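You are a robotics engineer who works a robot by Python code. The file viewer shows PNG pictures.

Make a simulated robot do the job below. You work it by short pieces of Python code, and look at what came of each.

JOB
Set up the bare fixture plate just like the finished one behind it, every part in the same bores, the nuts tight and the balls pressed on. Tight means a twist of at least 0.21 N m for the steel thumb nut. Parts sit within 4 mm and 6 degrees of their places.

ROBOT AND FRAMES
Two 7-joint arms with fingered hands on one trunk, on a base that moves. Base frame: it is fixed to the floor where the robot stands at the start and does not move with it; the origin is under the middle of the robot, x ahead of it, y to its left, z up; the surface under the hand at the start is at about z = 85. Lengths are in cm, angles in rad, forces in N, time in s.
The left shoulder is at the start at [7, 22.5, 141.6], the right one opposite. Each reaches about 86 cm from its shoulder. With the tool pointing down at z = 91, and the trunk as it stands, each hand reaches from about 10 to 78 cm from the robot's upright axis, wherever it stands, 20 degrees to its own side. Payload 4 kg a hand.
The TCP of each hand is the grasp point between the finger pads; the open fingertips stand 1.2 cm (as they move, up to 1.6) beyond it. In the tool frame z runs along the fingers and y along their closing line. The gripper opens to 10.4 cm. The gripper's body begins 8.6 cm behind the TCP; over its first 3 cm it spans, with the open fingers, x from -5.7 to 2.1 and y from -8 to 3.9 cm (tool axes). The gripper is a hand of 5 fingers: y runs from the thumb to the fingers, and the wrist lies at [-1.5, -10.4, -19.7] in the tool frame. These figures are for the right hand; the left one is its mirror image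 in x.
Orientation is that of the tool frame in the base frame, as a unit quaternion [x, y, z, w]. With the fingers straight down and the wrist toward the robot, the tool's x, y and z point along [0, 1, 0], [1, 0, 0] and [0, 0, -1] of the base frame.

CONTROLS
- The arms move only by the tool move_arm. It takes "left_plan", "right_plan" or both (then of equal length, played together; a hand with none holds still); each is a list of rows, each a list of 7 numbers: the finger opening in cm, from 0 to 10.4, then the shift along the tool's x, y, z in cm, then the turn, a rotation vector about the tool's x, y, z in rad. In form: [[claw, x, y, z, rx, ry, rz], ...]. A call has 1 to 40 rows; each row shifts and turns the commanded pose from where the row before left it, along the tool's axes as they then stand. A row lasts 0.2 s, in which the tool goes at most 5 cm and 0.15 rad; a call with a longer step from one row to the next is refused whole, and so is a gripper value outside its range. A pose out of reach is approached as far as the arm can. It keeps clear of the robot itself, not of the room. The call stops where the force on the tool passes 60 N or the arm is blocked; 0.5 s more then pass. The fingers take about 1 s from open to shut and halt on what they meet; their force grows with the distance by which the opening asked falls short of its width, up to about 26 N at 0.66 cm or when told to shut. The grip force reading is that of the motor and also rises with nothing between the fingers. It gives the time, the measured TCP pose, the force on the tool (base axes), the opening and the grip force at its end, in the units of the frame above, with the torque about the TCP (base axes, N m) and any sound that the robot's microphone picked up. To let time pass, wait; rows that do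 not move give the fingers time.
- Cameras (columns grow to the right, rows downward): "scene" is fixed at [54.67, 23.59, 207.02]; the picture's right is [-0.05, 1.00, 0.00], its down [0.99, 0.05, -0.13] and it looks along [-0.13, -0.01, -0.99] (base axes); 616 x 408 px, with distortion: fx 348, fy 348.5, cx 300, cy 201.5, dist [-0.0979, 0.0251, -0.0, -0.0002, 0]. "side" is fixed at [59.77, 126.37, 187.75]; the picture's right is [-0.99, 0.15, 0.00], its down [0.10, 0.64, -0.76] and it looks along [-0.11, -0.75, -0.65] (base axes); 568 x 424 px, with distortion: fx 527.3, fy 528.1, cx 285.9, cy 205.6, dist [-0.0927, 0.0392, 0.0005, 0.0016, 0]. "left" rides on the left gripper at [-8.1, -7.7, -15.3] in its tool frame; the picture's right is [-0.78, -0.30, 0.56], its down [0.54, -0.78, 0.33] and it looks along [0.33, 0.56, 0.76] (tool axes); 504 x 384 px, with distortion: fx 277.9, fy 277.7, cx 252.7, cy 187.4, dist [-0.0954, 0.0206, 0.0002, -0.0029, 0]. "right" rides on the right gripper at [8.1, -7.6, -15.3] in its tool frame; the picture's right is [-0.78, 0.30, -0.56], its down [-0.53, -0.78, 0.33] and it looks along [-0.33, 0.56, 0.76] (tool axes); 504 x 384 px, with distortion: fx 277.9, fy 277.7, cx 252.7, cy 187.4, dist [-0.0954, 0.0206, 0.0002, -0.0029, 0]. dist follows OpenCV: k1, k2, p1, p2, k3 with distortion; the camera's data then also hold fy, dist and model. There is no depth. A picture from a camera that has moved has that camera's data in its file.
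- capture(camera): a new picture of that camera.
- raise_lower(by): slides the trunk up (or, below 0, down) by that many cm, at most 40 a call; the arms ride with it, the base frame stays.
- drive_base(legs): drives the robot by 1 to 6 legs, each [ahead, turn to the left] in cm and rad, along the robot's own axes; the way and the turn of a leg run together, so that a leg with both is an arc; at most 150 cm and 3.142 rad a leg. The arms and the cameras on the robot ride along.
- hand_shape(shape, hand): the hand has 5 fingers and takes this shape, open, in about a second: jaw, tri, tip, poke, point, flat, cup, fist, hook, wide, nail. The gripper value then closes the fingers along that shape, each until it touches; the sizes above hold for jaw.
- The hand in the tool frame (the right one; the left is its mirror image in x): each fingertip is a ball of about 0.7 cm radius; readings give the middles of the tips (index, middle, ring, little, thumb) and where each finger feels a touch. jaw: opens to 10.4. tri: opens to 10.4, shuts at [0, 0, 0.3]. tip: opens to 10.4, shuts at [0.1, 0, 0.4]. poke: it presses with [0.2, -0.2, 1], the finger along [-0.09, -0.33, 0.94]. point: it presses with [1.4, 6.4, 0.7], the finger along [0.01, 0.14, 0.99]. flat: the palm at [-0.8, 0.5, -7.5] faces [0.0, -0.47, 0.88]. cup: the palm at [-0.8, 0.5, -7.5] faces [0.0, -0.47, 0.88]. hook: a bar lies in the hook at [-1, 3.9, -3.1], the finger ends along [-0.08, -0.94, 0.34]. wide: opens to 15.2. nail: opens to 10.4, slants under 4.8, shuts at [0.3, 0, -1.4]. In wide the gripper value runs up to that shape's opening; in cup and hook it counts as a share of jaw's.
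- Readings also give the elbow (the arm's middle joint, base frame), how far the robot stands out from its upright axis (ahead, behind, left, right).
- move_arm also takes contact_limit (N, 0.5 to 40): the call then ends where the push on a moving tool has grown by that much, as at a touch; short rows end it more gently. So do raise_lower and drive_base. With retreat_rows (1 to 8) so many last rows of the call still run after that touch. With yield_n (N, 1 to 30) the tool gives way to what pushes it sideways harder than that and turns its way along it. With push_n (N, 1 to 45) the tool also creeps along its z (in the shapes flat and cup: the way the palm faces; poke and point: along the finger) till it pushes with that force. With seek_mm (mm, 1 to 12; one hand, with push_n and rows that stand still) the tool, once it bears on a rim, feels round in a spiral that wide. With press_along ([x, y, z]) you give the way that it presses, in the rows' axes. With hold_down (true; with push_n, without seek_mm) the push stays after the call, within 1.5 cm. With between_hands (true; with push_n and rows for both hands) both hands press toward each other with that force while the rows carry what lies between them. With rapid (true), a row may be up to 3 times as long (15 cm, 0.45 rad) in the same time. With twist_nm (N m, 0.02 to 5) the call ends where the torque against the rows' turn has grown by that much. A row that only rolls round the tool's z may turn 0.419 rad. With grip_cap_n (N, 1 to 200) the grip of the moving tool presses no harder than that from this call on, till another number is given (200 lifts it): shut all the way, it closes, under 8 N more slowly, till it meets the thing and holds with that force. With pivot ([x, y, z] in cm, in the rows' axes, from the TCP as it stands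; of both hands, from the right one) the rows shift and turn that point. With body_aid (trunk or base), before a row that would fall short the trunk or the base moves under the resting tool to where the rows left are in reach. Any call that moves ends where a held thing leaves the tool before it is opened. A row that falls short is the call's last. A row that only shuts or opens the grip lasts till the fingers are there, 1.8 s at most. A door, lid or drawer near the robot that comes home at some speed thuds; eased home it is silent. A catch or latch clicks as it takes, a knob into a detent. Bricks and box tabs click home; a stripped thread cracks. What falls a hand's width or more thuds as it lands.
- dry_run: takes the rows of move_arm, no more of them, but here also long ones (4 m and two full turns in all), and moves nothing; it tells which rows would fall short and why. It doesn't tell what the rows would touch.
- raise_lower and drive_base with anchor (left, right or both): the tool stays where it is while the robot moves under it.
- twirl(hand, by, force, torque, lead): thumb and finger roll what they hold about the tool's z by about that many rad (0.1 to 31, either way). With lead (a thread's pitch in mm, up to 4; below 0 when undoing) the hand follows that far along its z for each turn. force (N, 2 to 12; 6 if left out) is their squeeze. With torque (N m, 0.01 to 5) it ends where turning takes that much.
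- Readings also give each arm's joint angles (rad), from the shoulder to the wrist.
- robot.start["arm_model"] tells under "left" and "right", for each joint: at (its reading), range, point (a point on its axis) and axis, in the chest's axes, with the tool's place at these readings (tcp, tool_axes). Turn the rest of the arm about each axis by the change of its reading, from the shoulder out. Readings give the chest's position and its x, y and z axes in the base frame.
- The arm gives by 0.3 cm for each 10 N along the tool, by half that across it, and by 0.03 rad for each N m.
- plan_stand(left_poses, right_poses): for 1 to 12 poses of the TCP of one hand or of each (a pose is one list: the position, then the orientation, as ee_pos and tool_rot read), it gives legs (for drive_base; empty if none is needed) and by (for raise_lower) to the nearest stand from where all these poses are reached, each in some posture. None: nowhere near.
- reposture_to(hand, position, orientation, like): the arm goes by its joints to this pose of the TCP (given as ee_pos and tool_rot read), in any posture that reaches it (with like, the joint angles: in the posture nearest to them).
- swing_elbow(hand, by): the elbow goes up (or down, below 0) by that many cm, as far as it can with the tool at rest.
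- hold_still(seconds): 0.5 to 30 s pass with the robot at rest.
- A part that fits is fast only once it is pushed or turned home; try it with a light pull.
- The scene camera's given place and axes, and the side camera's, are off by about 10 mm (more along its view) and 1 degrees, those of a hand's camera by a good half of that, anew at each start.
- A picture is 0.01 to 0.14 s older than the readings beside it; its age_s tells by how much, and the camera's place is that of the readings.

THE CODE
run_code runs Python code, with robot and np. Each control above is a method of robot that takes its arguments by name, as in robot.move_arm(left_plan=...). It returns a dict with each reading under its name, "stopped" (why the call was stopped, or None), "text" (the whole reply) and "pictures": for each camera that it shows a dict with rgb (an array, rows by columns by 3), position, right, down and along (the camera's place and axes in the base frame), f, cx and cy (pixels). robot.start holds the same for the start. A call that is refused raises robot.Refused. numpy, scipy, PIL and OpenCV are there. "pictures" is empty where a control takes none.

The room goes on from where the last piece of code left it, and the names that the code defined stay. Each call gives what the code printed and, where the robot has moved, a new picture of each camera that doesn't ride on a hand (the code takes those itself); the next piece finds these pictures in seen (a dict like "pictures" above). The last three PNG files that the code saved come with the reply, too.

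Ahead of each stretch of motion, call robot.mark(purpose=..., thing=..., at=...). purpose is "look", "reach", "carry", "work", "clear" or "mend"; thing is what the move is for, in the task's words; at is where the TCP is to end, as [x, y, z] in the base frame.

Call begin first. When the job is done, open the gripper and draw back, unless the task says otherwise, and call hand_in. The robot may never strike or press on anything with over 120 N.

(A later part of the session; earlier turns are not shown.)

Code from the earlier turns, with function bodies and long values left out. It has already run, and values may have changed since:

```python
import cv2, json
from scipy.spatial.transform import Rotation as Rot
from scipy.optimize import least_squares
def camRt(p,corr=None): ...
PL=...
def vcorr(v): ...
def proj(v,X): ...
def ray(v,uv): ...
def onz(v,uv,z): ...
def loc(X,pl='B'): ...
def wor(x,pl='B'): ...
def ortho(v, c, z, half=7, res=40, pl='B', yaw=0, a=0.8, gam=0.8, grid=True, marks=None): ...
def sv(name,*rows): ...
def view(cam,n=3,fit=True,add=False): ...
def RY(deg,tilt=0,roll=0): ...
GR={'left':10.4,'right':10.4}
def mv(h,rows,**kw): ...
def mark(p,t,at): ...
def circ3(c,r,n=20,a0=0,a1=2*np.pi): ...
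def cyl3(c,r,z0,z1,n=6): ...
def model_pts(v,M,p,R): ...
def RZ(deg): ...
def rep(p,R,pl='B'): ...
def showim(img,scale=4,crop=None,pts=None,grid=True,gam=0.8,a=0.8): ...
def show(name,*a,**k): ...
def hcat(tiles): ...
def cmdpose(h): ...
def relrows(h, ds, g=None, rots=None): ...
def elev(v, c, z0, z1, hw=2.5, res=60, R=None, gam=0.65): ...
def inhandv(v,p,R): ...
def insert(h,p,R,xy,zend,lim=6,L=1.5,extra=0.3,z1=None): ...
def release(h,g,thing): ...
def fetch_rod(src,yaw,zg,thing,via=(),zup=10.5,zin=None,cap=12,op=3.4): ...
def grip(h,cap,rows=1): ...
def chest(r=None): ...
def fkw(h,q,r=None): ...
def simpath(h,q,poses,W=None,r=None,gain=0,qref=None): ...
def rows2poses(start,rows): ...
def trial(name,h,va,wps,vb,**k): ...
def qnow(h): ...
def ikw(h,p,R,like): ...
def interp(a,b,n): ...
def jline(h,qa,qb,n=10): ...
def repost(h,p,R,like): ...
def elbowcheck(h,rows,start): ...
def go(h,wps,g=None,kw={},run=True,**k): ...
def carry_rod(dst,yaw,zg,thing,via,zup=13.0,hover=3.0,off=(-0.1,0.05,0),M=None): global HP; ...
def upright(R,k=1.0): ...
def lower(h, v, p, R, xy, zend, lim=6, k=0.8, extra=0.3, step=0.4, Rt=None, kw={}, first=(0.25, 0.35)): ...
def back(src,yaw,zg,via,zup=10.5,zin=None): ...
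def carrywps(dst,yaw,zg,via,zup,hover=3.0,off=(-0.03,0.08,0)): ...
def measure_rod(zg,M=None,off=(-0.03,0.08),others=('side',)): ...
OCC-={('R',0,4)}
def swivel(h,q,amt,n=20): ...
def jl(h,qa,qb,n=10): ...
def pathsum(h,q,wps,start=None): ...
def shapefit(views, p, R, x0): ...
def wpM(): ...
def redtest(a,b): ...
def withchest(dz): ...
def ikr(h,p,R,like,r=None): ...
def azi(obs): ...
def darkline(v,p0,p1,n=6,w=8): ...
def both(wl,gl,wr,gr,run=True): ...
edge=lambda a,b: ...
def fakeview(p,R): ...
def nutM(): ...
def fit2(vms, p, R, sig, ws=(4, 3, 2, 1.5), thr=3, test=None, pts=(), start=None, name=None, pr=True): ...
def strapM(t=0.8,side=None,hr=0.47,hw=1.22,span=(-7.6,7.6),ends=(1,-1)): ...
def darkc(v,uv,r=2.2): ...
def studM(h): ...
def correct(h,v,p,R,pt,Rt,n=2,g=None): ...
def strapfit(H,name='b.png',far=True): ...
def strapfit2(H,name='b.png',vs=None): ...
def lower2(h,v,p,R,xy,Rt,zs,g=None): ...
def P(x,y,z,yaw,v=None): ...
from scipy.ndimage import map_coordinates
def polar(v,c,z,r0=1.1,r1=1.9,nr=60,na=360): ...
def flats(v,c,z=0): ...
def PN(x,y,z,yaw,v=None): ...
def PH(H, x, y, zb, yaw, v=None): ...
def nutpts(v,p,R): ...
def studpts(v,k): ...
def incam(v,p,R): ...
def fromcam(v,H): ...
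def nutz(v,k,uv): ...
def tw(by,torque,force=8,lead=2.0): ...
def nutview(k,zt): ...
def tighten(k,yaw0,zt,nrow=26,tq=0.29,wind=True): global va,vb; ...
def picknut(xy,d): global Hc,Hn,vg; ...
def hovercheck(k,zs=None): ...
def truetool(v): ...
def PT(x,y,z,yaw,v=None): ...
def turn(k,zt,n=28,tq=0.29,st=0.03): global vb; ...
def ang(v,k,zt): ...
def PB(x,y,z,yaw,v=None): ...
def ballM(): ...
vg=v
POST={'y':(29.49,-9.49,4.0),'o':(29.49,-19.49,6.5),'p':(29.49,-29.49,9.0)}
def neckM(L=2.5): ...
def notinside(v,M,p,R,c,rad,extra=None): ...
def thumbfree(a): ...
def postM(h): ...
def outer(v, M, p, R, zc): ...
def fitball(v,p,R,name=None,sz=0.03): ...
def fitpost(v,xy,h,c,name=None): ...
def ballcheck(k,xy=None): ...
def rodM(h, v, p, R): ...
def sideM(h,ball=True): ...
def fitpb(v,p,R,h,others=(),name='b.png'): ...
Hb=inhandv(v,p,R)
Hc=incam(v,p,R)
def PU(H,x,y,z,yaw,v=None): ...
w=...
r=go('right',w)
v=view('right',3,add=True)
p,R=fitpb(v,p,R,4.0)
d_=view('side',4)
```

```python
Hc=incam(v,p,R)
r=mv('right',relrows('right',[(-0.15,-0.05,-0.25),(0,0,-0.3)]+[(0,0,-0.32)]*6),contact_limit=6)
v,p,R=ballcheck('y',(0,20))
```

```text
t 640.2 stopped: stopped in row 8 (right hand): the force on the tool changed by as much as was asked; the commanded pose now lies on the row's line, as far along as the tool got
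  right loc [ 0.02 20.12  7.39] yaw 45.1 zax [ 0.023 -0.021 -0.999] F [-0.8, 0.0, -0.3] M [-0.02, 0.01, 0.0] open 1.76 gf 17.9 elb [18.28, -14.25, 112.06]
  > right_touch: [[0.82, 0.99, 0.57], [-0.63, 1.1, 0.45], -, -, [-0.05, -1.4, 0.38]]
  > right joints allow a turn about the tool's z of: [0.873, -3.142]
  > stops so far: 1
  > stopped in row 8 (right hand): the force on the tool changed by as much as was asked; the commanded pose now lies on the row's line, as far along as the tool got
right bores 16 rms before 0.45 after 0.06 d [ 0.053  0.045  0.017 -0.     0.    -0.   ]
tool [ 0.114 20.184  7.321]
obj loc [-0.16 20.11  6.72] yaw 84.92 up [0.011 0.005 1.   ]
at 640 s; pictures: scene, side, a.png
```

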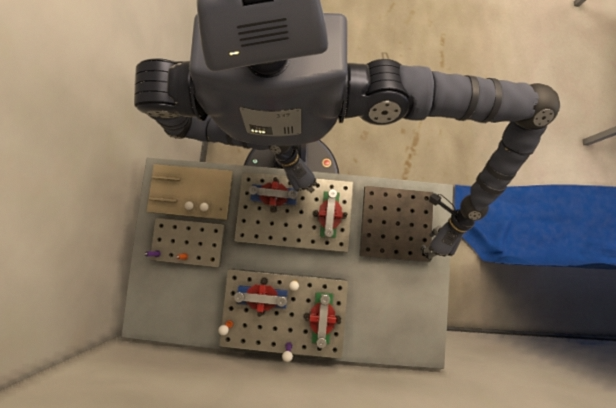

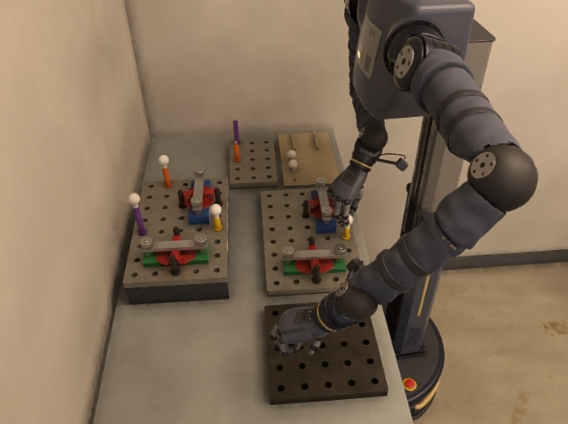

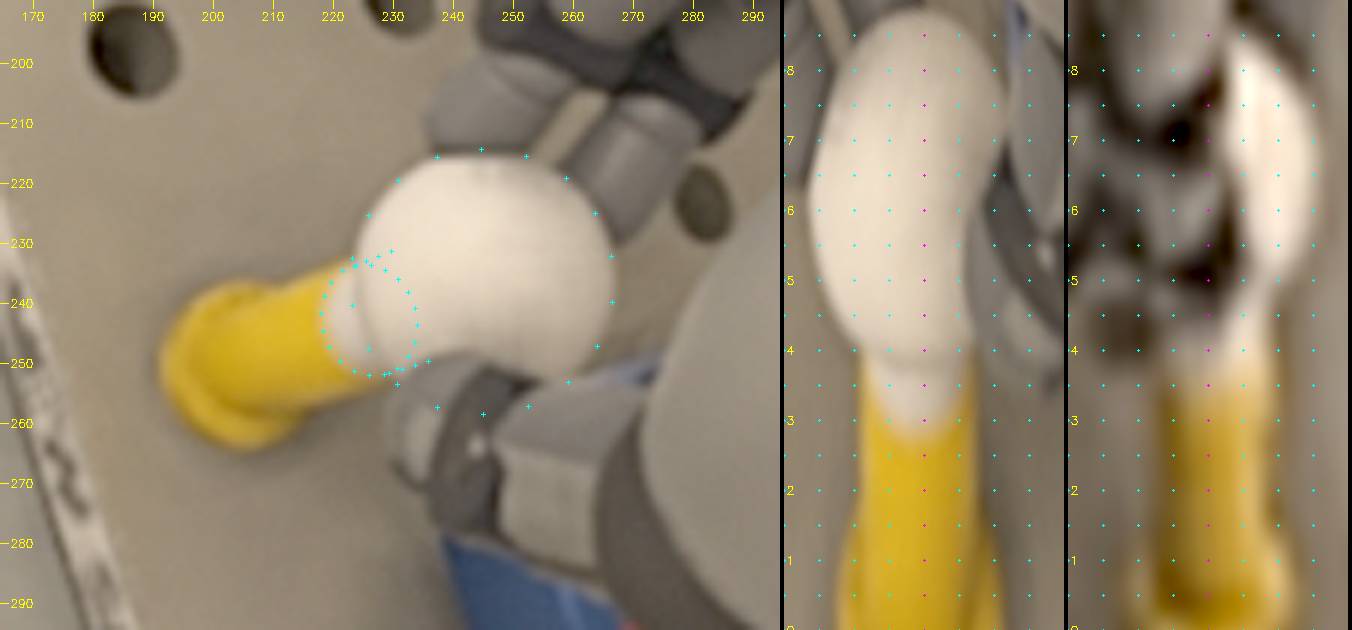

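```python
OFFB=np.array((0.06,-0.1,0.55))
r=release('right',4.3,'yellow post with its ball')
tp,TR=cmdpose('right'); bx,by=11.45,-19.9
w=[(tp+[0,0,2.8],TR,1.2),P(3,19.5,10.3,38,2),P(10.5,15,10.0,5),P(11.4,0,9.5,-35),PB(bx,by,5.5,-65,3),PB(bx,by,3.0,-65,1.5),PB(bx,by,0.95,-65,0.9)]
mark('reach','ball',w[-1][0])
r=go('right',w)
v=view('right',3,add=True); tp,TR=truetool(v); print(loc(tp))
p,R=fit2([(v,ballM())],wor((bx,by,0.95)),RZ(0),(.2,.2,.02,1e-3,1e-3,1e-3),ws=(3,2,1.5),name='a.png'); print(loc(p)); hb=inhandv(v,p,R)[0]; print('in hand',hb)
```

```text
t 641.8 stopped: None
  right loc [ 0.02 20.13  7.34] yaw 45.1 zax [ 0.024 -0.02  -1.   ] F [0.4, -0.2, -0.2] M [0.03, 0.01, 0.0] open 4.31 gf 0.0 elb [18.28, -14.25, 112.06]
  > left_mean force: [0.09, -0.13, -0.15]
  > right_mean force: [-0.17, -0.19, 0.64]
  > right joints allow a turn about the tool's z of: [0.873, -3.142]
  > stops so far: 1
  sim elbow y min -20.7 max -11.1, z min 111.8, wrist y min -7.6, margin 0.28, end [  8. -20. 118.] [-0.58  0.45 -0.27  2.02 -0.45 -1.41  1.77]
t 647.4 stopped: None
  right loc [ 11.26 -19.92   1.43] yaw -65.1 zax [ 0.003 -0.004 -1.   ] F [0.5, 1.0, -0.2] M [-0.03, 0.0, -0.01] open 4.31 gf 0.1 elb [7.75, -19.97, 117.65]
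  > right joints allow a turn about the tool's z of: [1.396, -6.283]
  > stops so far: 1
right bores 9 rms before 0.88 after 0.06 d [-0.027  0.058 -0.116 -0.001  0.     0.   ]
[ 11.234 -20.054   1.577]
fit [ 0.035 -0.058 -0.004  0.     0.     0.   ] sd [0.016 0.025 0.02  0.001 0.001 0.001] n [34] med 0.26
[ 11.485 -19.958   0.946]
in hand [0.267 0.017 0.631]
at 647 s; pictures: scene, side, a.png
```

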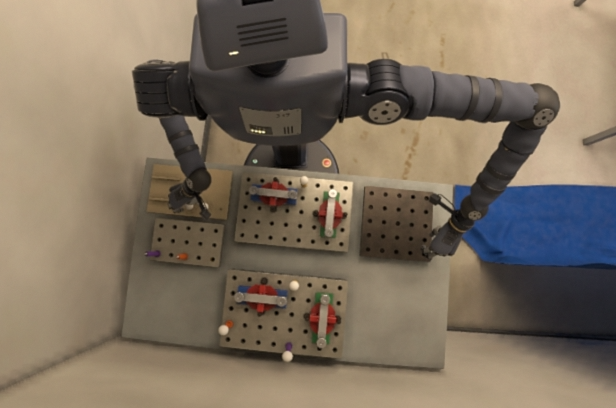

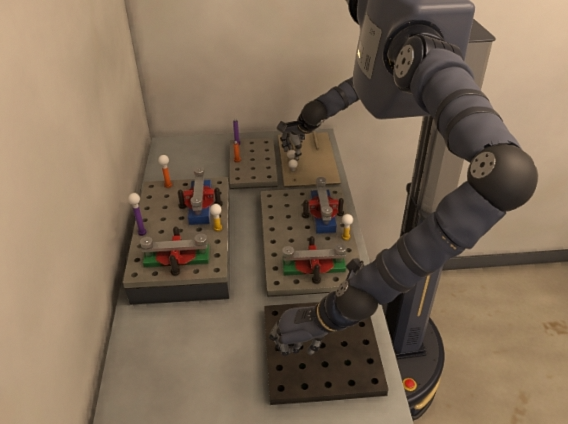

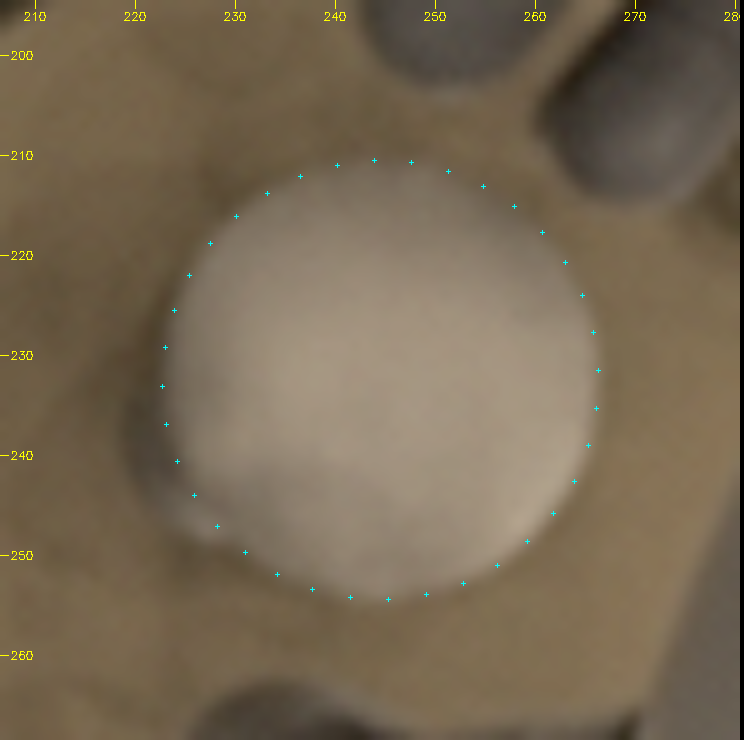

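```python
def gripball(hb,p):
    global Hb,Hc,vg
    d=hb-np.array([0.07,-0.1,0.55]); print(d)
    r=mv('right',[[GR['right'],*map(float,d),0,0,0],[0,0,0,0,0,0,0]],grip_cap_n=18); print(r['right_fingertips'])
    v=view('right',3,add=True); vg=v; print(loc(truetool(v)[0]))
    p,R=fitball(v,p,RZ(0),'a.png'); rep(p,R); Hb=inhandv(v,p,R); Hc=incam(v,p,R); print('in hand',Hb[0]); return v,p,R
v,p,R=gripball(hb,p)
```

```text
[0.197 0.117 0.081]
t 648.9 stopped: None
  right loc [ 11.49 -20.09   1.4 ] yaw -65.1 zax [ 0.003 -0.004 -1.   ] F [-0.1, 0.3, 0.3] M [0.04, 0.01, 0.03] open 2.3 gf 12.4 elb [7.87, -19.78, 117.76]
  > right_touch: [[0.68, 1.31, 0.53], [-0.58, 1.33, 0.5], -, -, [0.04, -1.44, 0.49]]
  > right joints allow a turn about the tool's z of: [1.571, -6.283]
  > stops so far: 1
[[0.87, 1.79, 0.32], [-0.82, 1.77, 0.36], [-2.52, -0.72, -5.71], [-3.74, -0.77, -6.26], [-0.01, -2.05, 0.31]]
right bores 9 rms before 0.83 after 0.05 d [-0.003  0.028 -0.111  0.001 -0.001 -0.   ]
[ 11.48  -20.105   1.464]
fit [ 0.013  0.004 -0.004  0.001 -0.015 -0.   ] sd [0.019 0.032 0.029 0.016 0.015 0.001] n [41] med 0.20
obj loc [ 11.5  -19.95   0.94] yaw -0.00 up [-0.015 -0.001  1.   ]
in hand [ 0.079 -0.13   0.521]
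at 649 s; pictures: scene, side, a.png
```

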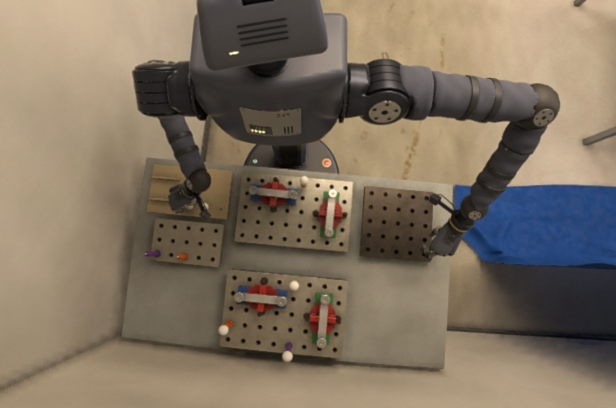

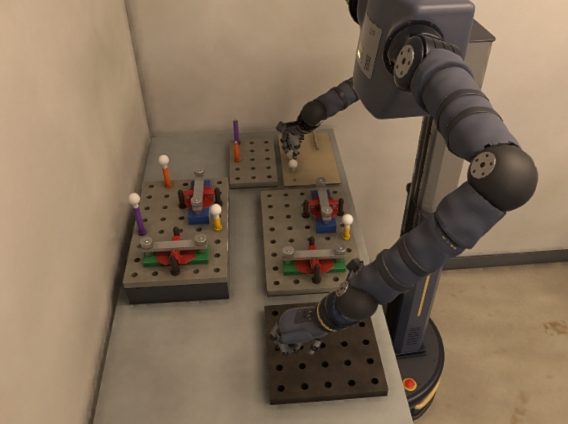

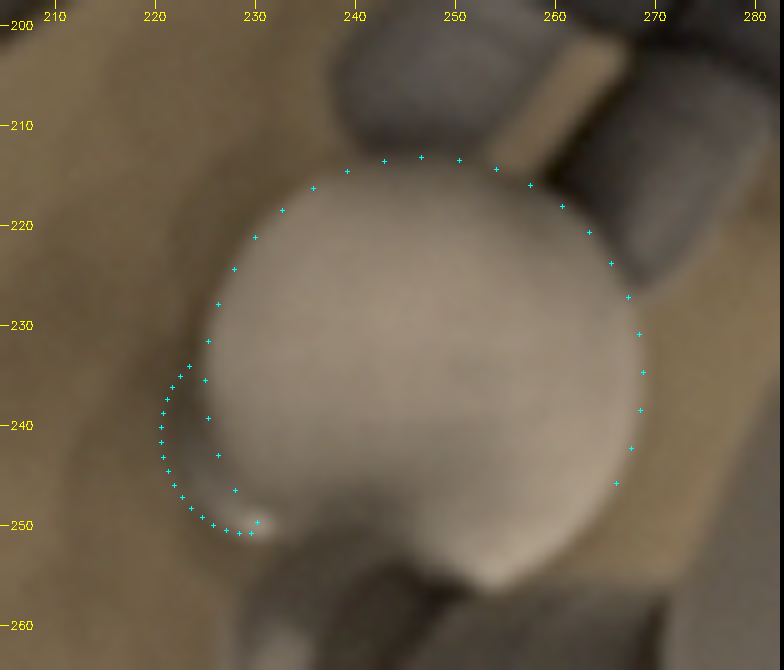

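```python
x,y,zt=POST['p']; tp,TR=cmdpose('right'); Hb=(Hb[0]+[0,-0.1,0.05],TR.T@RZ(0))
w=[(tp+[0,0,1.0],TR,0.8),(tp+[0,0,5.0],TR,2.5),PH(Hb,x-7,y+2.5,zt+5.0,-70,3.5),PH(Hb,x,y,zt+5.0,-72,2),PH(Hb,x,y,zt+4.4,-72,1.0)]
mark('carry','ball',w[-1][0]-[0,0,1.7])
r=go('right',w); print(r['right_fingertips'])
def align(k):
    global Hc,Hb
    x,y,zt=POST[k]
    v=view('right',3,add=True); p,R=fromcam(v,Hc); R=truetool(v)[1]@Hb[1]; rep(p,R)
    pb,Rb=fitball(v,p,R,'a.png'); rep(pb,Rb); nb=pb-2.5*Rb[:,2]; print('neck bottom',loc(nb),'in hand',inhandv(v,pb,Rb)[0])
    pp,Rp=fitpost(v,(x,y),zt,pb,'b.png'); rep(pp,Rp); sp=pp+(zt+0.9)*Rp[:,2]; print('spigot top',loc(sp))
    d_=view('side',4)
    sv('c.png',hcat([showim(v['p']['rgb'],1.25,gam=0.7),elev(v,wor((x,y,0)),zt-3,zt+5,hw=2,res=70),elev(d_,wor((x,y,0)),zt-3,zt+5,hw=2,res=70)]))
    Hc=incam(v,pb,Rb); Hb=inhandv(v,pb,Rb); return v,loc(nb),loc(sp)
v,nb,sp=align('p')
```

```text
sim elbow y min -24.1 max -19.9, z min 116.2, wrist y min -17.7, margin 0.25, end [ 23. -24. 116.] [-0.05  0.58 -0.05  1.91 -0.06 -1.72  1.43]
t 650.3 stopped: stopped in row 5 (right hand): the held thing left the tool; the commanded pose is now the measured one
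  right loc [ 11.81 -20.17   5.42] yaw -65.2 zax [ 0.007 -0.003 -1.   ] F [0.1, -0.2, -0.1] M [0.02, 0.02, -0.03] open 0.65 gf 0.0 elb [7.44, -20.69, 118.41]
  > right joints allow a turn about the tool's z of: [1.222, -2.094]
  > stops so far: 1
  > stopped in row 5 (right hand): the held thing left the tool; the commanded pose is now the measured one
Traceback (most recent call last):
  File "code156", line 4, in <module>
    r=go('right',w); print(r['right_fingertips'])
  File "code42", line 20, in go
    if r['stopped'] and not kw: raise RuntimeError('stopped')
                                ^^^^^^^^^^^^^^^^^^^^^^^^^^^^^
RuntimeError: stopped
at 650 s; pictures: scene, side
```

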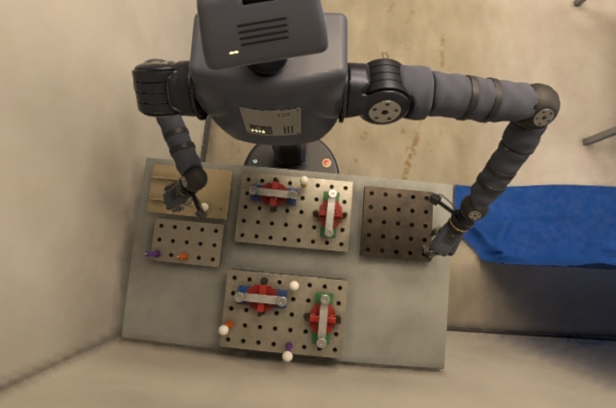

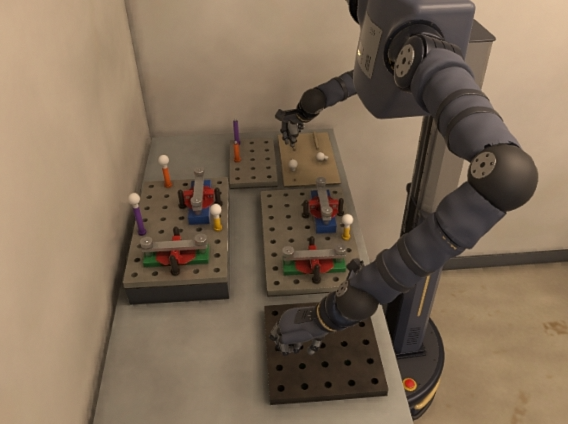

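```python
v=view('right',3); s_=view('scene',4); d_=view('side',4)
show('a.png',v['p']['rgb'],2,gam=0.7)
sv('b.png',hcat([showim(d_['p']['rgb'],10,crop=(275,125,345,190)),showim(s_['p']['rgb'],8,crop=(140,155,235,225))]))
import time
time.sleep(1.0)
d2=view('side',3)
sv('c.png',hcat([showim(d2['p']['rgb'],10,crop=(275,125,345,190)),ortho(d2,(5,-19),-0.05,half=9,res=36)]))
print(robot.capture(camera='side').get('clock'))
```

```text
right bores 9 rms before 0.62 after 0.08 d [-0.049 -0.017  0.006  0.    -0.001  0.001]
None
at 650 s; pictures: a.png, b.png, c.png
```

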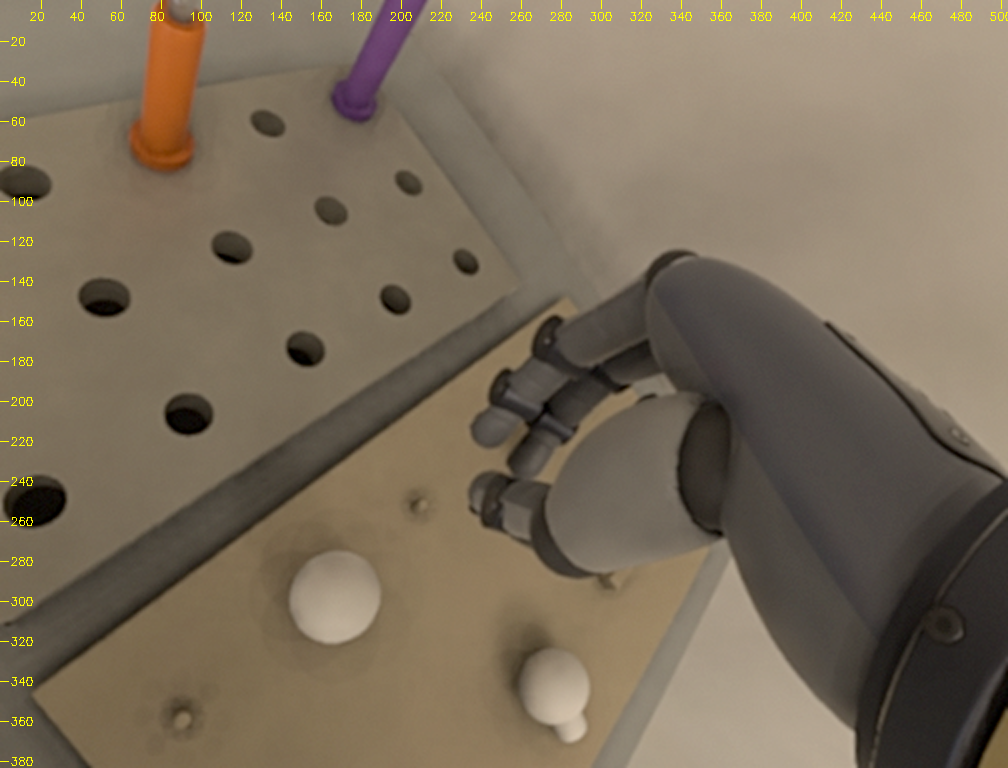

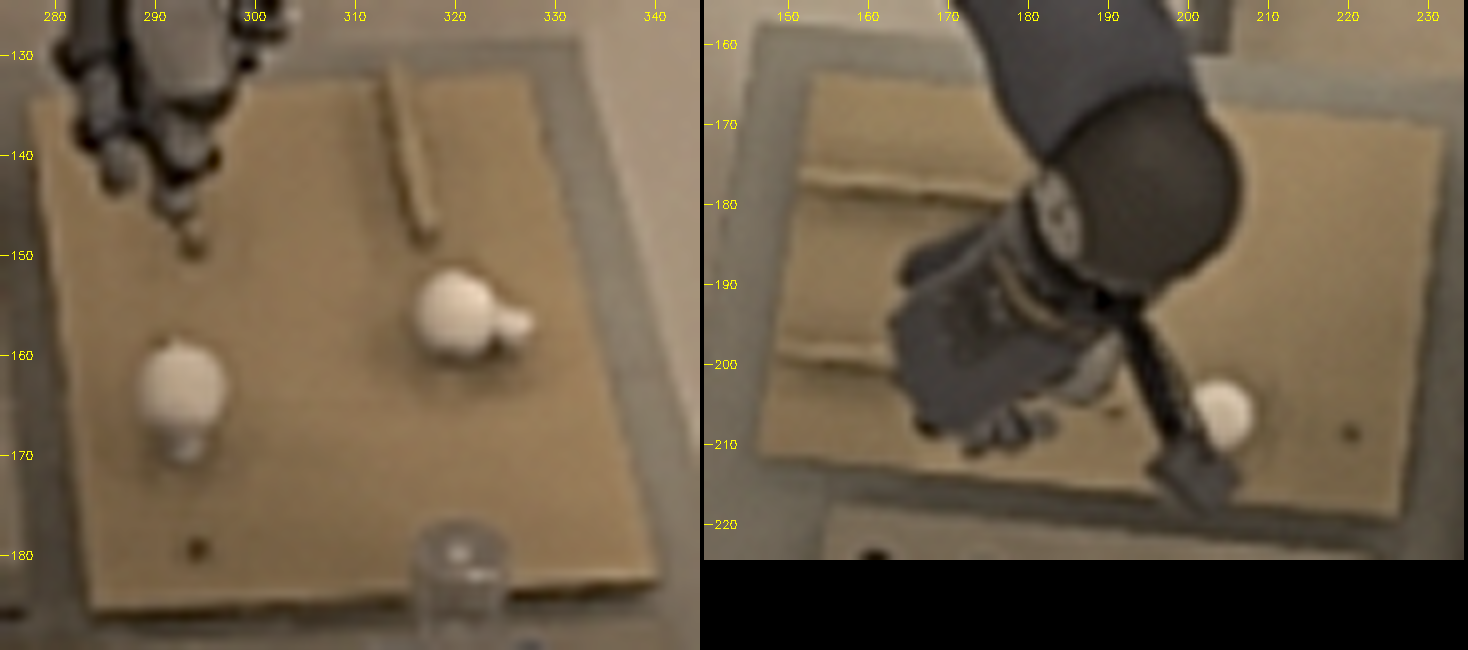

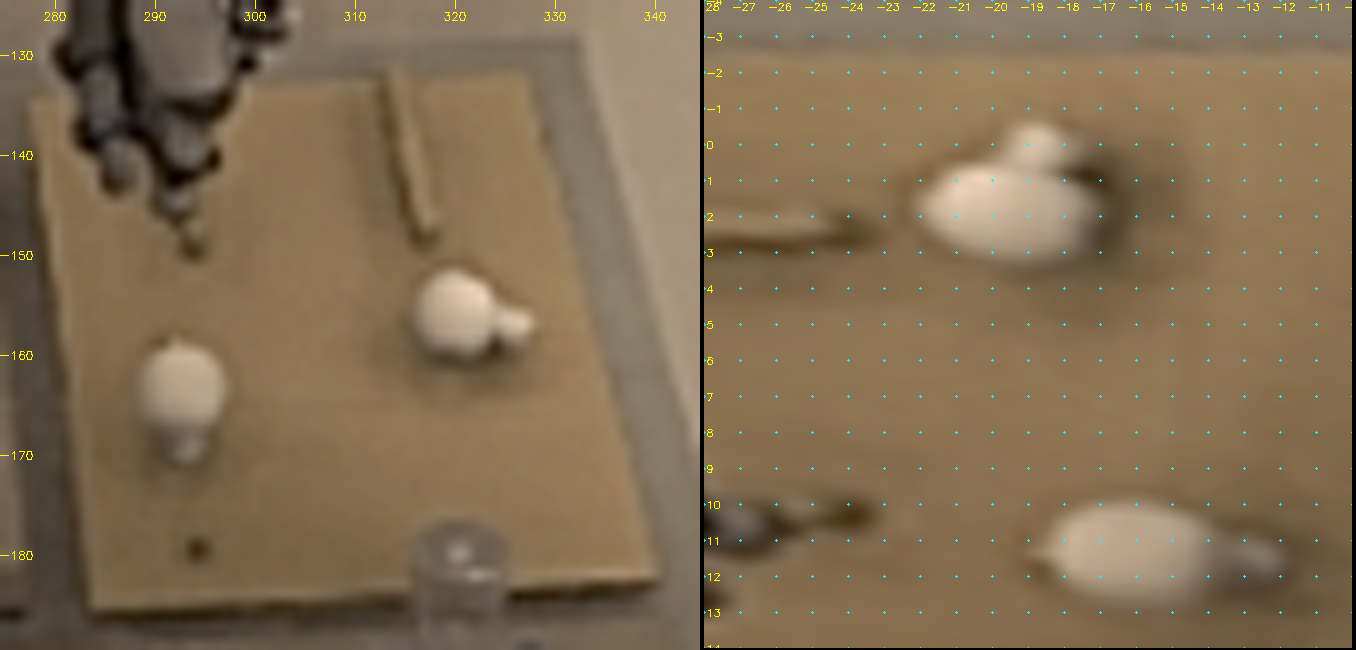

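```python
vC=v
OFFB=np.array((0.07,-0.1,0.22))
bx,by=11.48,-14.48
w=[PB(bx,by-1.0,4.6,-65,1.8),PB(bx,by,3.4,-65,1.0),PB(bx,by,0.95,-65,0.9)]
mark('reach','ball',w[-1][0])
r=go('right',w,g=4.4,gspan=(0,0.3),kw=dict(grip_cap_n=9))
print(r['right_fingertips'])
v=view('right',3,add=True); tp,TR=truetool(v); print(loc(tp))
p,R=fit2([(v,ballM()),(vC,ballM())],wor((bx,by,0.95)),RZ(0),(.2,.2,.1,1e-3,1e-3,1e-3),ws=(3,2,1.5),name='a.png'); print(loc(p)); hb=inhandv(v,p,R)[0]; print('in hand',hb)
show('b.png',v['p']['rgb'],2,gam=0.7)
```

```text
sim elbow y min -20.1 max -16.3, z min 115.8, wrist y min -7.1, margin 0.36, end [  9. -16. 116.] [-0.53  0.34 -0.38  2.   -0.56 -1.49  1.77]
t 652.6 stopped: None
  right loc [ 11.55 -14.65   1.3 ] yaw -65.2 zax [ 0.005 -0.003 -1.   ] F [-0.6, -0.5, 0.8] M [0.01, -0.02, 0.04] open 4.07 gf 0.1 elb [8.47, -16.24, 115.84]
  > right joints allow a turn about the tool's z of: [1.222, -2.094]
  > stops so far: 1
[[0.91, 2.96, 0.41], [-0.95, 2.86, 0.46], [-2.51, -0.7, -5.46], [-3.69, -0.8, -6.25], [0.01, -3.06, 0.3]]
right bores 12 rms before 0.47 after 0.04 d [ 0.007  0.01  -0.073  0.001  0.001  0.001]
[ 11.472 -14.62    1.256]
fit [-0.01  -0.016 -0.065  0.     0.     0.   ] sd [0.013 0.019 0.041 0.001 0.001 0.001] n [34, 36] med 0.17
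[ 11.47  -14.496   0.885]
in hand [ 0.051 -0.115  0.371]
at 653 s; pictures: scene, side, a.png, b.png
```

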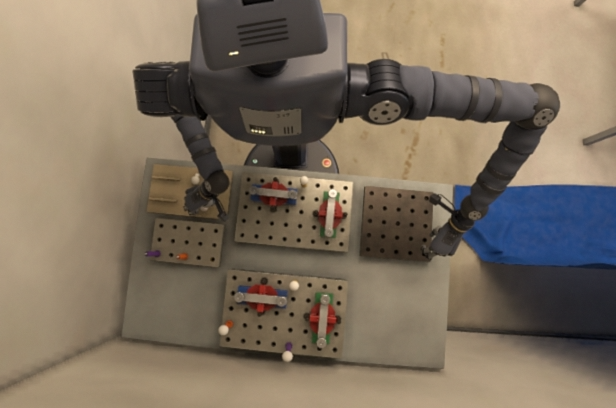

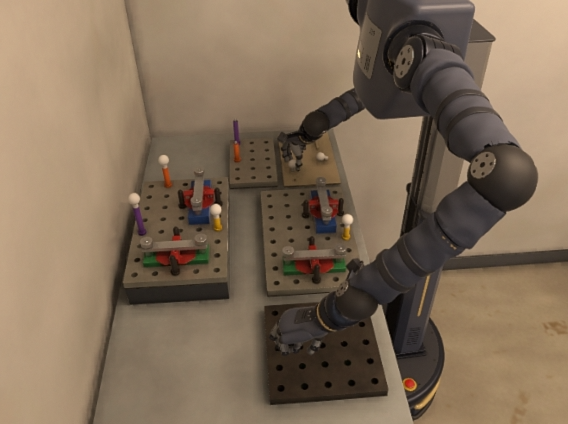

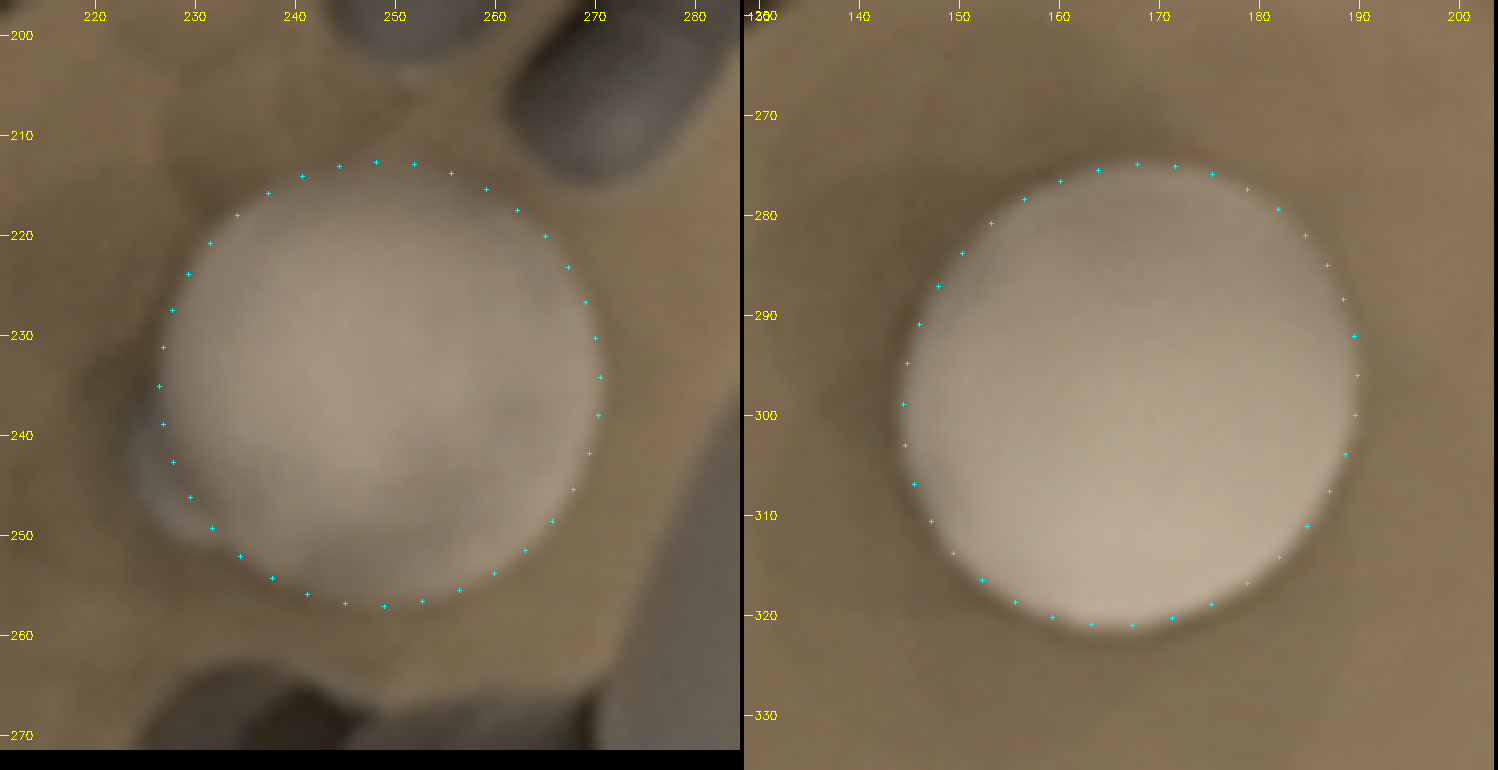

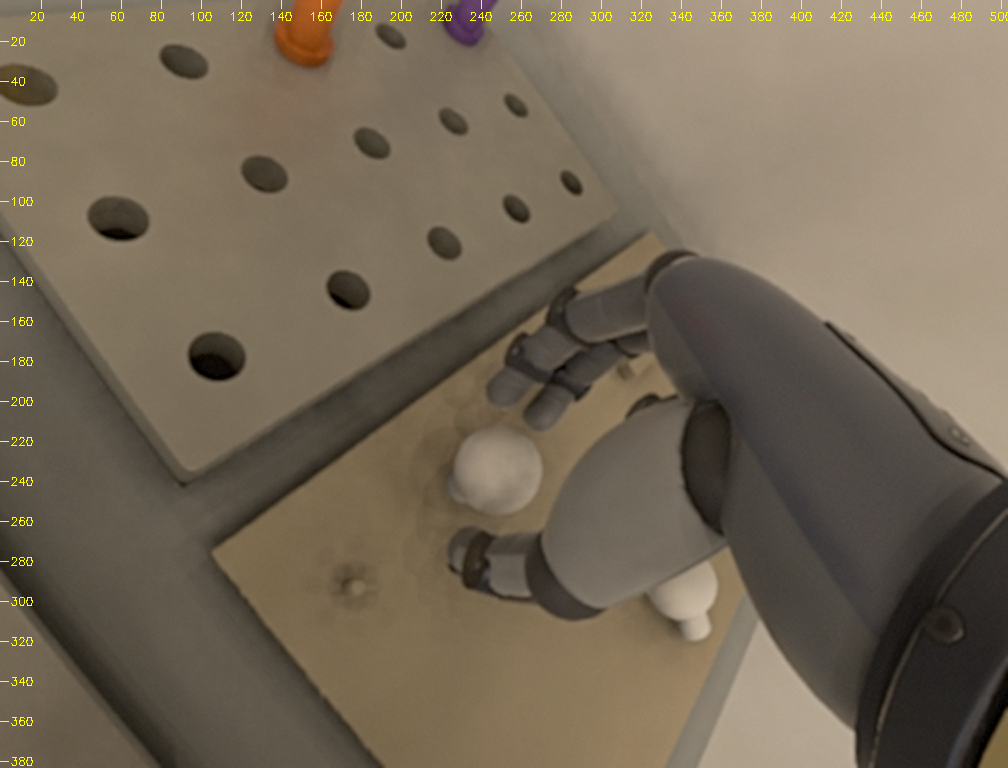

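```python
vB=v
r=mv('right',[[GR['right'],0,0,0.2,0,0,0],[0,0,0,0,0,0,0]],grip_cap_n=9); print(r['right_fingertips'])
v=view('right',3,add=True); vg=v; print(loc(truetool(v)[0]))
p,R=fitball(v,p,RZ(0),'a.png'); rep(p,R); Hb=inhandv(v,p,R); Hc=incam(v,p,R); print('in hand',Hb[0])
```

```text
t 654.2 stopped: None
  right loc [ 11.5  -14.56   0.9 ] yaw -65.2 zax [ 0.005 -0.003 -1.   ] F [-0.6, 0.5, 0.6] M [0.04, -0.02, 0.02] open 2.22 gf 9.0 elb [8.63, -16.14, 115.84]
  > right_touch: [[0.7, 1.4, 0.19], [-0.58, 1.31, 0.25], -, -, [-0.09, -1.14, 0.21]]
  > right joints allow a turn about the tool's z of: [1.396, -2.094]
  > stops so far: 1
[[0.93, 1.94, 0.32], [-0.94, 1.77, 0.34], [-2.47, -0.74, -6.06], [-3.49, -0.76, -6.53], [0.01, -1.73, 0.14]]
right bores 12 rms before 0.38 after 0.03 d [-0.001  0.057 -0.061  0.     0.001 -0.   ]
[ 11.456 -14.581   0.964]
fit [ 0.016  0.078 -0.001 -0.006  0.023  0.   ] sd [0.026 0.033 0.029 0.017 0.021 0.001] n [31] med 0.40
obj loc [ 11.49 -14.42   0.88] yaw -0.00 up [0.023 0.006 1.   ]
in hand [ 0.096 -0.135  0.08 ]
at 654 s; pictures: scene, side, a.png
```

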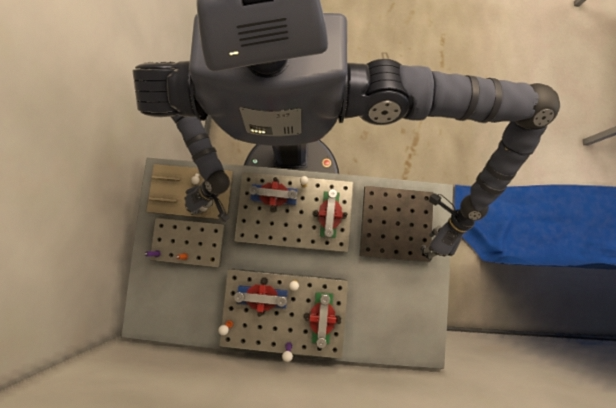

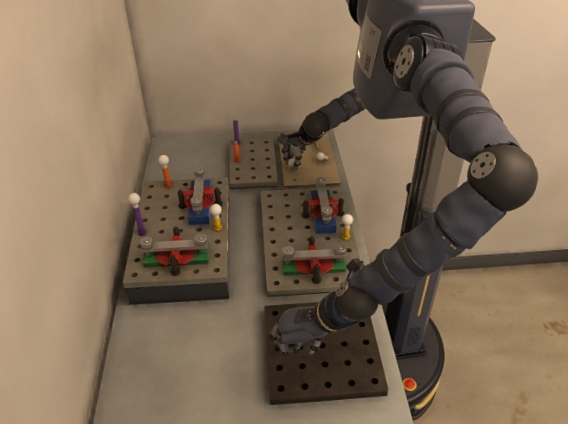

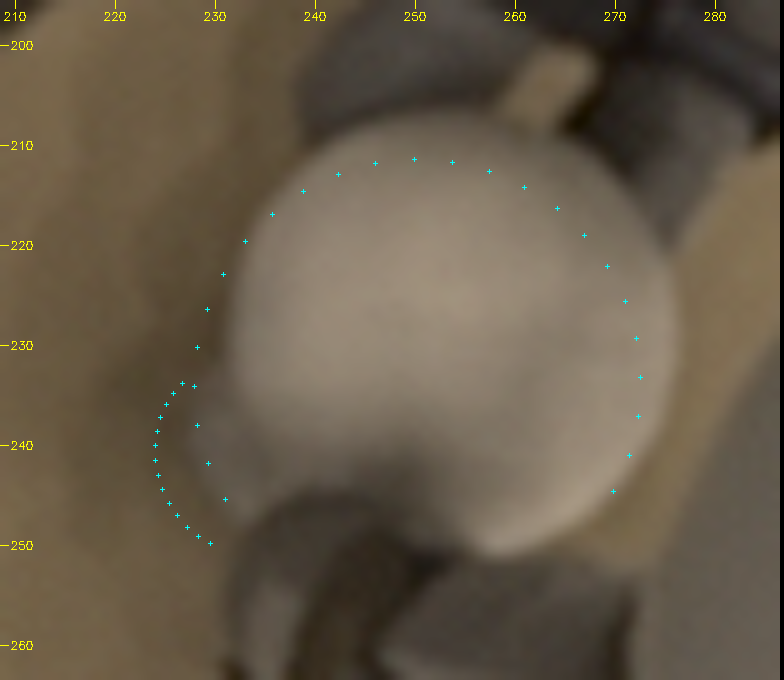

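```python
def thumbfree(a): return not (a[0]>229.5 and a[0]<258 and a[1]>244) and not (a[0]>=258 and a[1]>249)
p0=p.copy()
Mb=lambda v,p:[m for m,a in zip(ballM(),model_pts(v,ballM(),p,RZ(0))[0]) if thumbfree(a)]
t,d=ray(v,(254,228.5)); p1=t+d[0]*np.linalg.norm(p0-t)
p1,_=fit2([(v,Mb(v,p1))],p1,RZ(0),(.3,.3,.3,1e-3,1e-3,1e-3),ws=(2,1.5,1.5)); print(loc(p1),inhandv(v,p1,R)[0])
t,d=ray(v,proj(v,p1)[0]); 
for z in (0.88,1.0,1.1):
    q=onz(v,proj(v,p1)[0],PL['B'][2]+z); q=np.ravel(q); print(z,loc(q),inhandv(v,q,R)[0])
q=np.ravel(onz(v,proj(v,p1)[0],PL['B'][2]+0.98))
p,R=fitball(v,q,RZ(0),'a.png',sz=0.05); rep(p,R); Hb=inhandv(v,p,R); Hc=incam(v,p,R); print('in hand',Hb[0],Hb[1][:,2])
d_=view('side',4); u=proj(d_,p)[0]
show('b.png',d_['p']['rgb'],14,crop=(u[0]-22,u[1]-22,u[0]+22,u[1]+22),pts=model_pts(d_,ballM()[::2]+neckM()[::2],p,R)[0])
```

```text
fit [-0.027 -0.033 -0.061  0.     0.     0.   ] sd [0.027 0.086 0.109 0.001 0.001 0.001] n [29] med 0.22
[ 11.591 -14.802   1.037] [ 0.03   0.258 -0.073]
0.88 [ 11.555 -14.915   0.88 ] [-0.051  0.344  0.085]
1.0 [ 11.583 -14.829   1.   ] [ 0.011  0.278 -0.035]
1.1 [ 11.606 -14.757   1.1  ] [ 0.062  0.224 -0.135]
fit [ 0.002  0.     0.002  0.04   0.071 -0.   ] sd [0.018 0.041 0.045 0.017 0.015 0.001] n [43] med 0.18
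obj loc [ 11.58 -14.84   0.98] yaw 0.08 up [ 0.07  -0.04   0.997]
in hand [ 0.002  0.29  -0.017] [ 0.048  0.07  -0.996]
at 654 s; pictures: a.png, b.png
```

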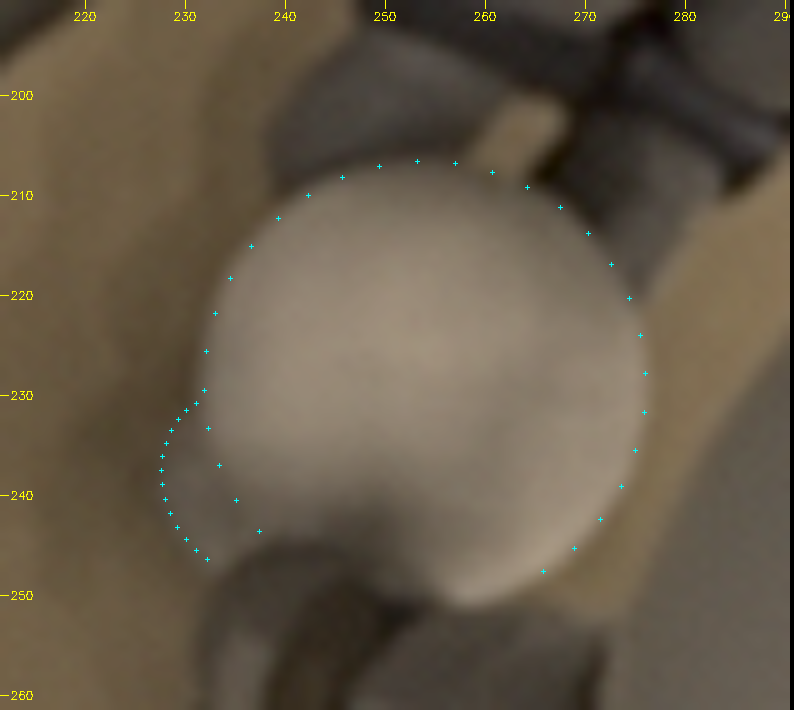

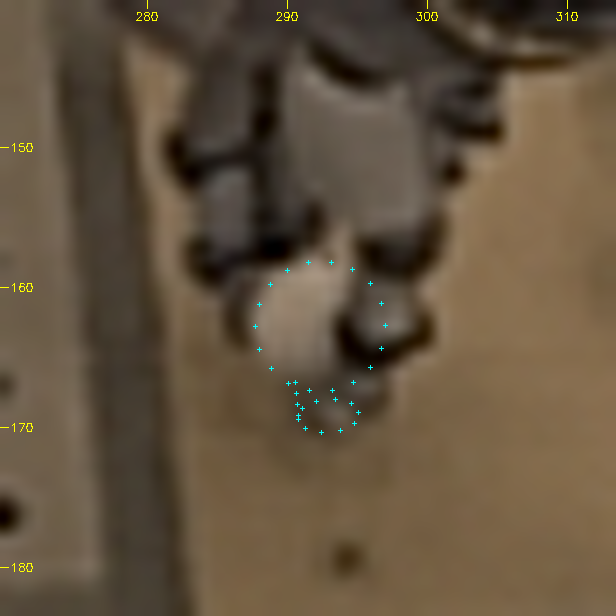

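```python
x,y,zt=POST['p']
mark('carry','ball',wor((x,y,11.8)))
r=mv('right',relrows('right',[(0.02,-0.01,0.3),(0.02,-0.02,0.4),(0.02,-0.02,0.5),(0,0,0.6)]),contact_limit=3); print(r['right_fingertips'])
v=view('right',3); p,R=fromcam(v,Hc)
p,R=fitball(v,p,R,'a.png',sz=0.05); rep(p,R); Hb=inhandv(v,p,R); Hc=incam(v,p,R); print('in hand',Hb[0],Hb[1][:,2])
```

```text
t 655.4 stopped: None
  right loc [ 11.52 -14.7    2.77] yaw -65.1 zax [ 0.005 -0.003 -1.   ] F [0.6, -0.4, 0.1] M [0.0, 0.01, 0.0] open 2.07 gf 9.3 elb [8.09, -16.34, 115.68]
  > right_touch: [[0.59, 1.27, 0.2], [-0.81, 1.27, 0.24], -, -, [0.01, -1.0, 0.21]]
  > right joints allow a turn about the tool's z of: [1.222, -2.094]
  > stops so far: 1
[[0.84, 1.79, 0.33], [-0.88, 1.7, 0.3], [-2.48, -0.35, -6.62], [-3.74, -0.64, -7.08], [0.05, -1.52, 0.39]]
right bores 12 rms before 1.96 after 0.07 d [-0.089  0.134  0.062 -0.002 -0.    -0.001]
fit [ 0.069 -0.009 -0.003  0.013  0.089 -0.   ] sd [0.025 0.052 0.047 0.027 0.019 0.001] n [30] med 0.63
obj loc [ 11.66 -14.89   2.75] yaw 0.37 up [ 0.161 -0.055  0.986]
in hand [ 0.061  0.326 -0.009] [ 0.123  0.119 -0.985]
at 655 s; pictures: scene, side, a.png
```

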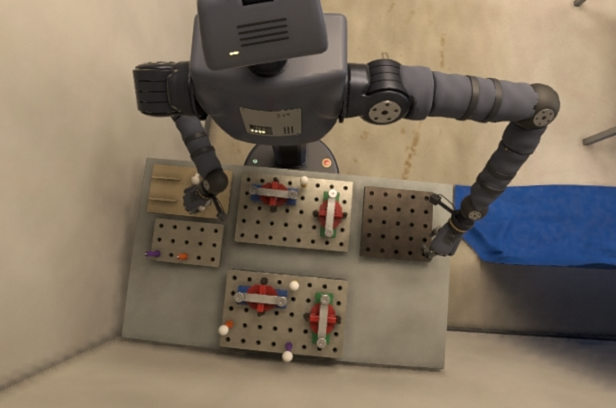

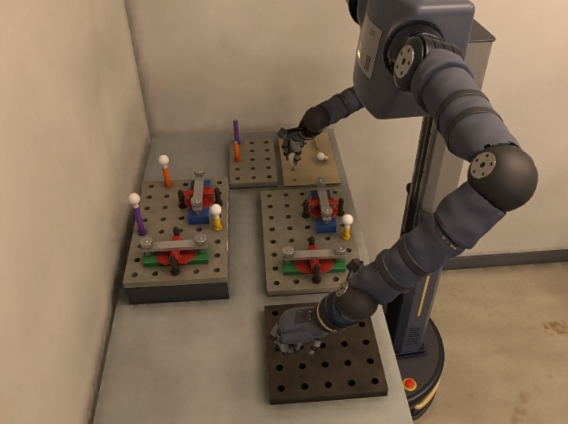

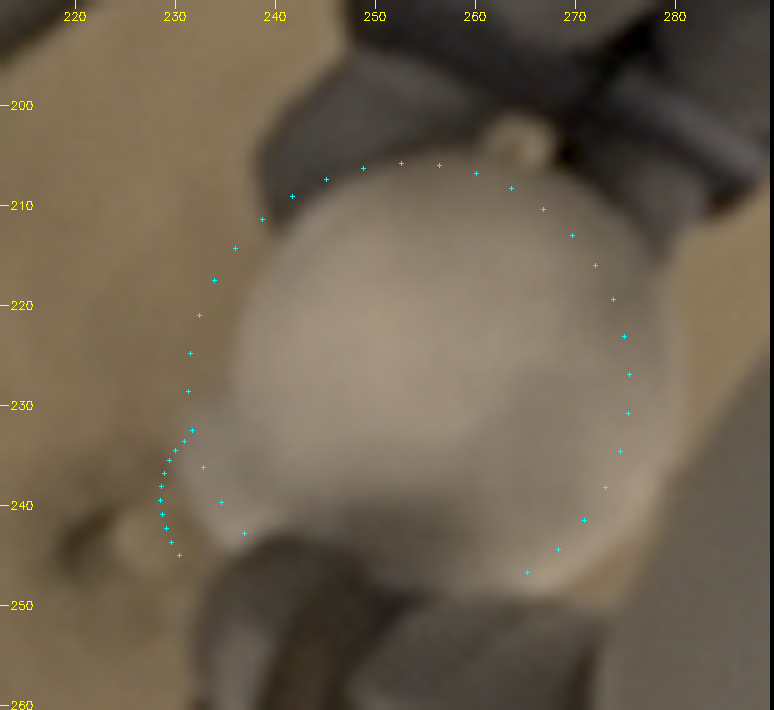

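```python
def ballpx(v,uv0,r0=22.5):
    # circle fit in the picture, radial edges
    g=cv2.GaussianBlur(v['p']['rgb'].astype(np.float32)[...,2],(0,0),0.6); c=np.array([*uv0,r0],float)
    for w in (6,3,2):
        P_=[]
        for a in np.linspace(0,2*np.pi,60,endpoint=False):
            s=np.arange(-w,w+.01,0.25)+c[2]; X=c[0]+s*np.cos(a);Y=c[1]+s*np.sin(a); I=map_coordinates(g,[Y,X],order=1); dI=-np.gradient(I); k=np.argmax(dI)
            if dI[k]>0.7 and 0<k<len(s)-1 and thumbfree((X[k],Y[k])): P_.append((X[k],Y[k]))
        P_=np.array(P_); c=least_squares(lambda c:np.hypot(*(P_-c[:2]).T)-c[2],c,loss='cauchy',f_scale=0.4).x
    return c
def ball3(v,uv0):
    c=ballpx(v,uv0); t,d=ray(v,c[:2]); L=1.5/np.sin(np.arctan(c[2]/v['p']['f']))*1.02; print('px',c.round(2),'dist %.2f'%L); return t+d[0]*L
for w,uv in ((vB,(248.5,235)),(vg,(254,228.5)),(v,(258.5,226.8))):
    q=ball3(w,uv); print(loc(q),inhandv(w,q,R)[0])
v2=view('right',3); q=ball3(v2,(258.5,226.8)); print(loc(q),inhandv(v2,q,R)[0])
d_=view('side',4); u=proj(d_,q)[0]
sv('a.png',hcat([showim(v2['p']['rgb'],7,crop=(205,180,305,280),gam=0.6),showim(d_['p']['rgb'],14,crop=(u[0]-22,u[1]-25,u[0]+22,u[1]+22),pts=model_pts(d_,ballM()[::2],q,R)[0])]))
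```

```text
px [248.53 235.14  21.93] dist 19.45
[ 11.401 -14.612   0.679] [-0.061 -0.04   0.578]
px [254.03 228.86  22.25] dist 19.17
[ 11.556 -14.887   0.911] [-0.039  0.32   0.053]
px [258.87 227.51  22.67] dist 18.81
[ 11.514 -14.959   3.178] [-0.1    0.333 -0.436]
right bores 12 rms before 1.96 after 0.07 d [-0.09   0.134  0.063 -0.002 -0.    -0.001]
px [258.81 227.74  22.62] dist 18.86
[ 11.496 -14.976   3.136] [-0.124  0.34  -0.395]
at 655 s; pictures: a.png
```

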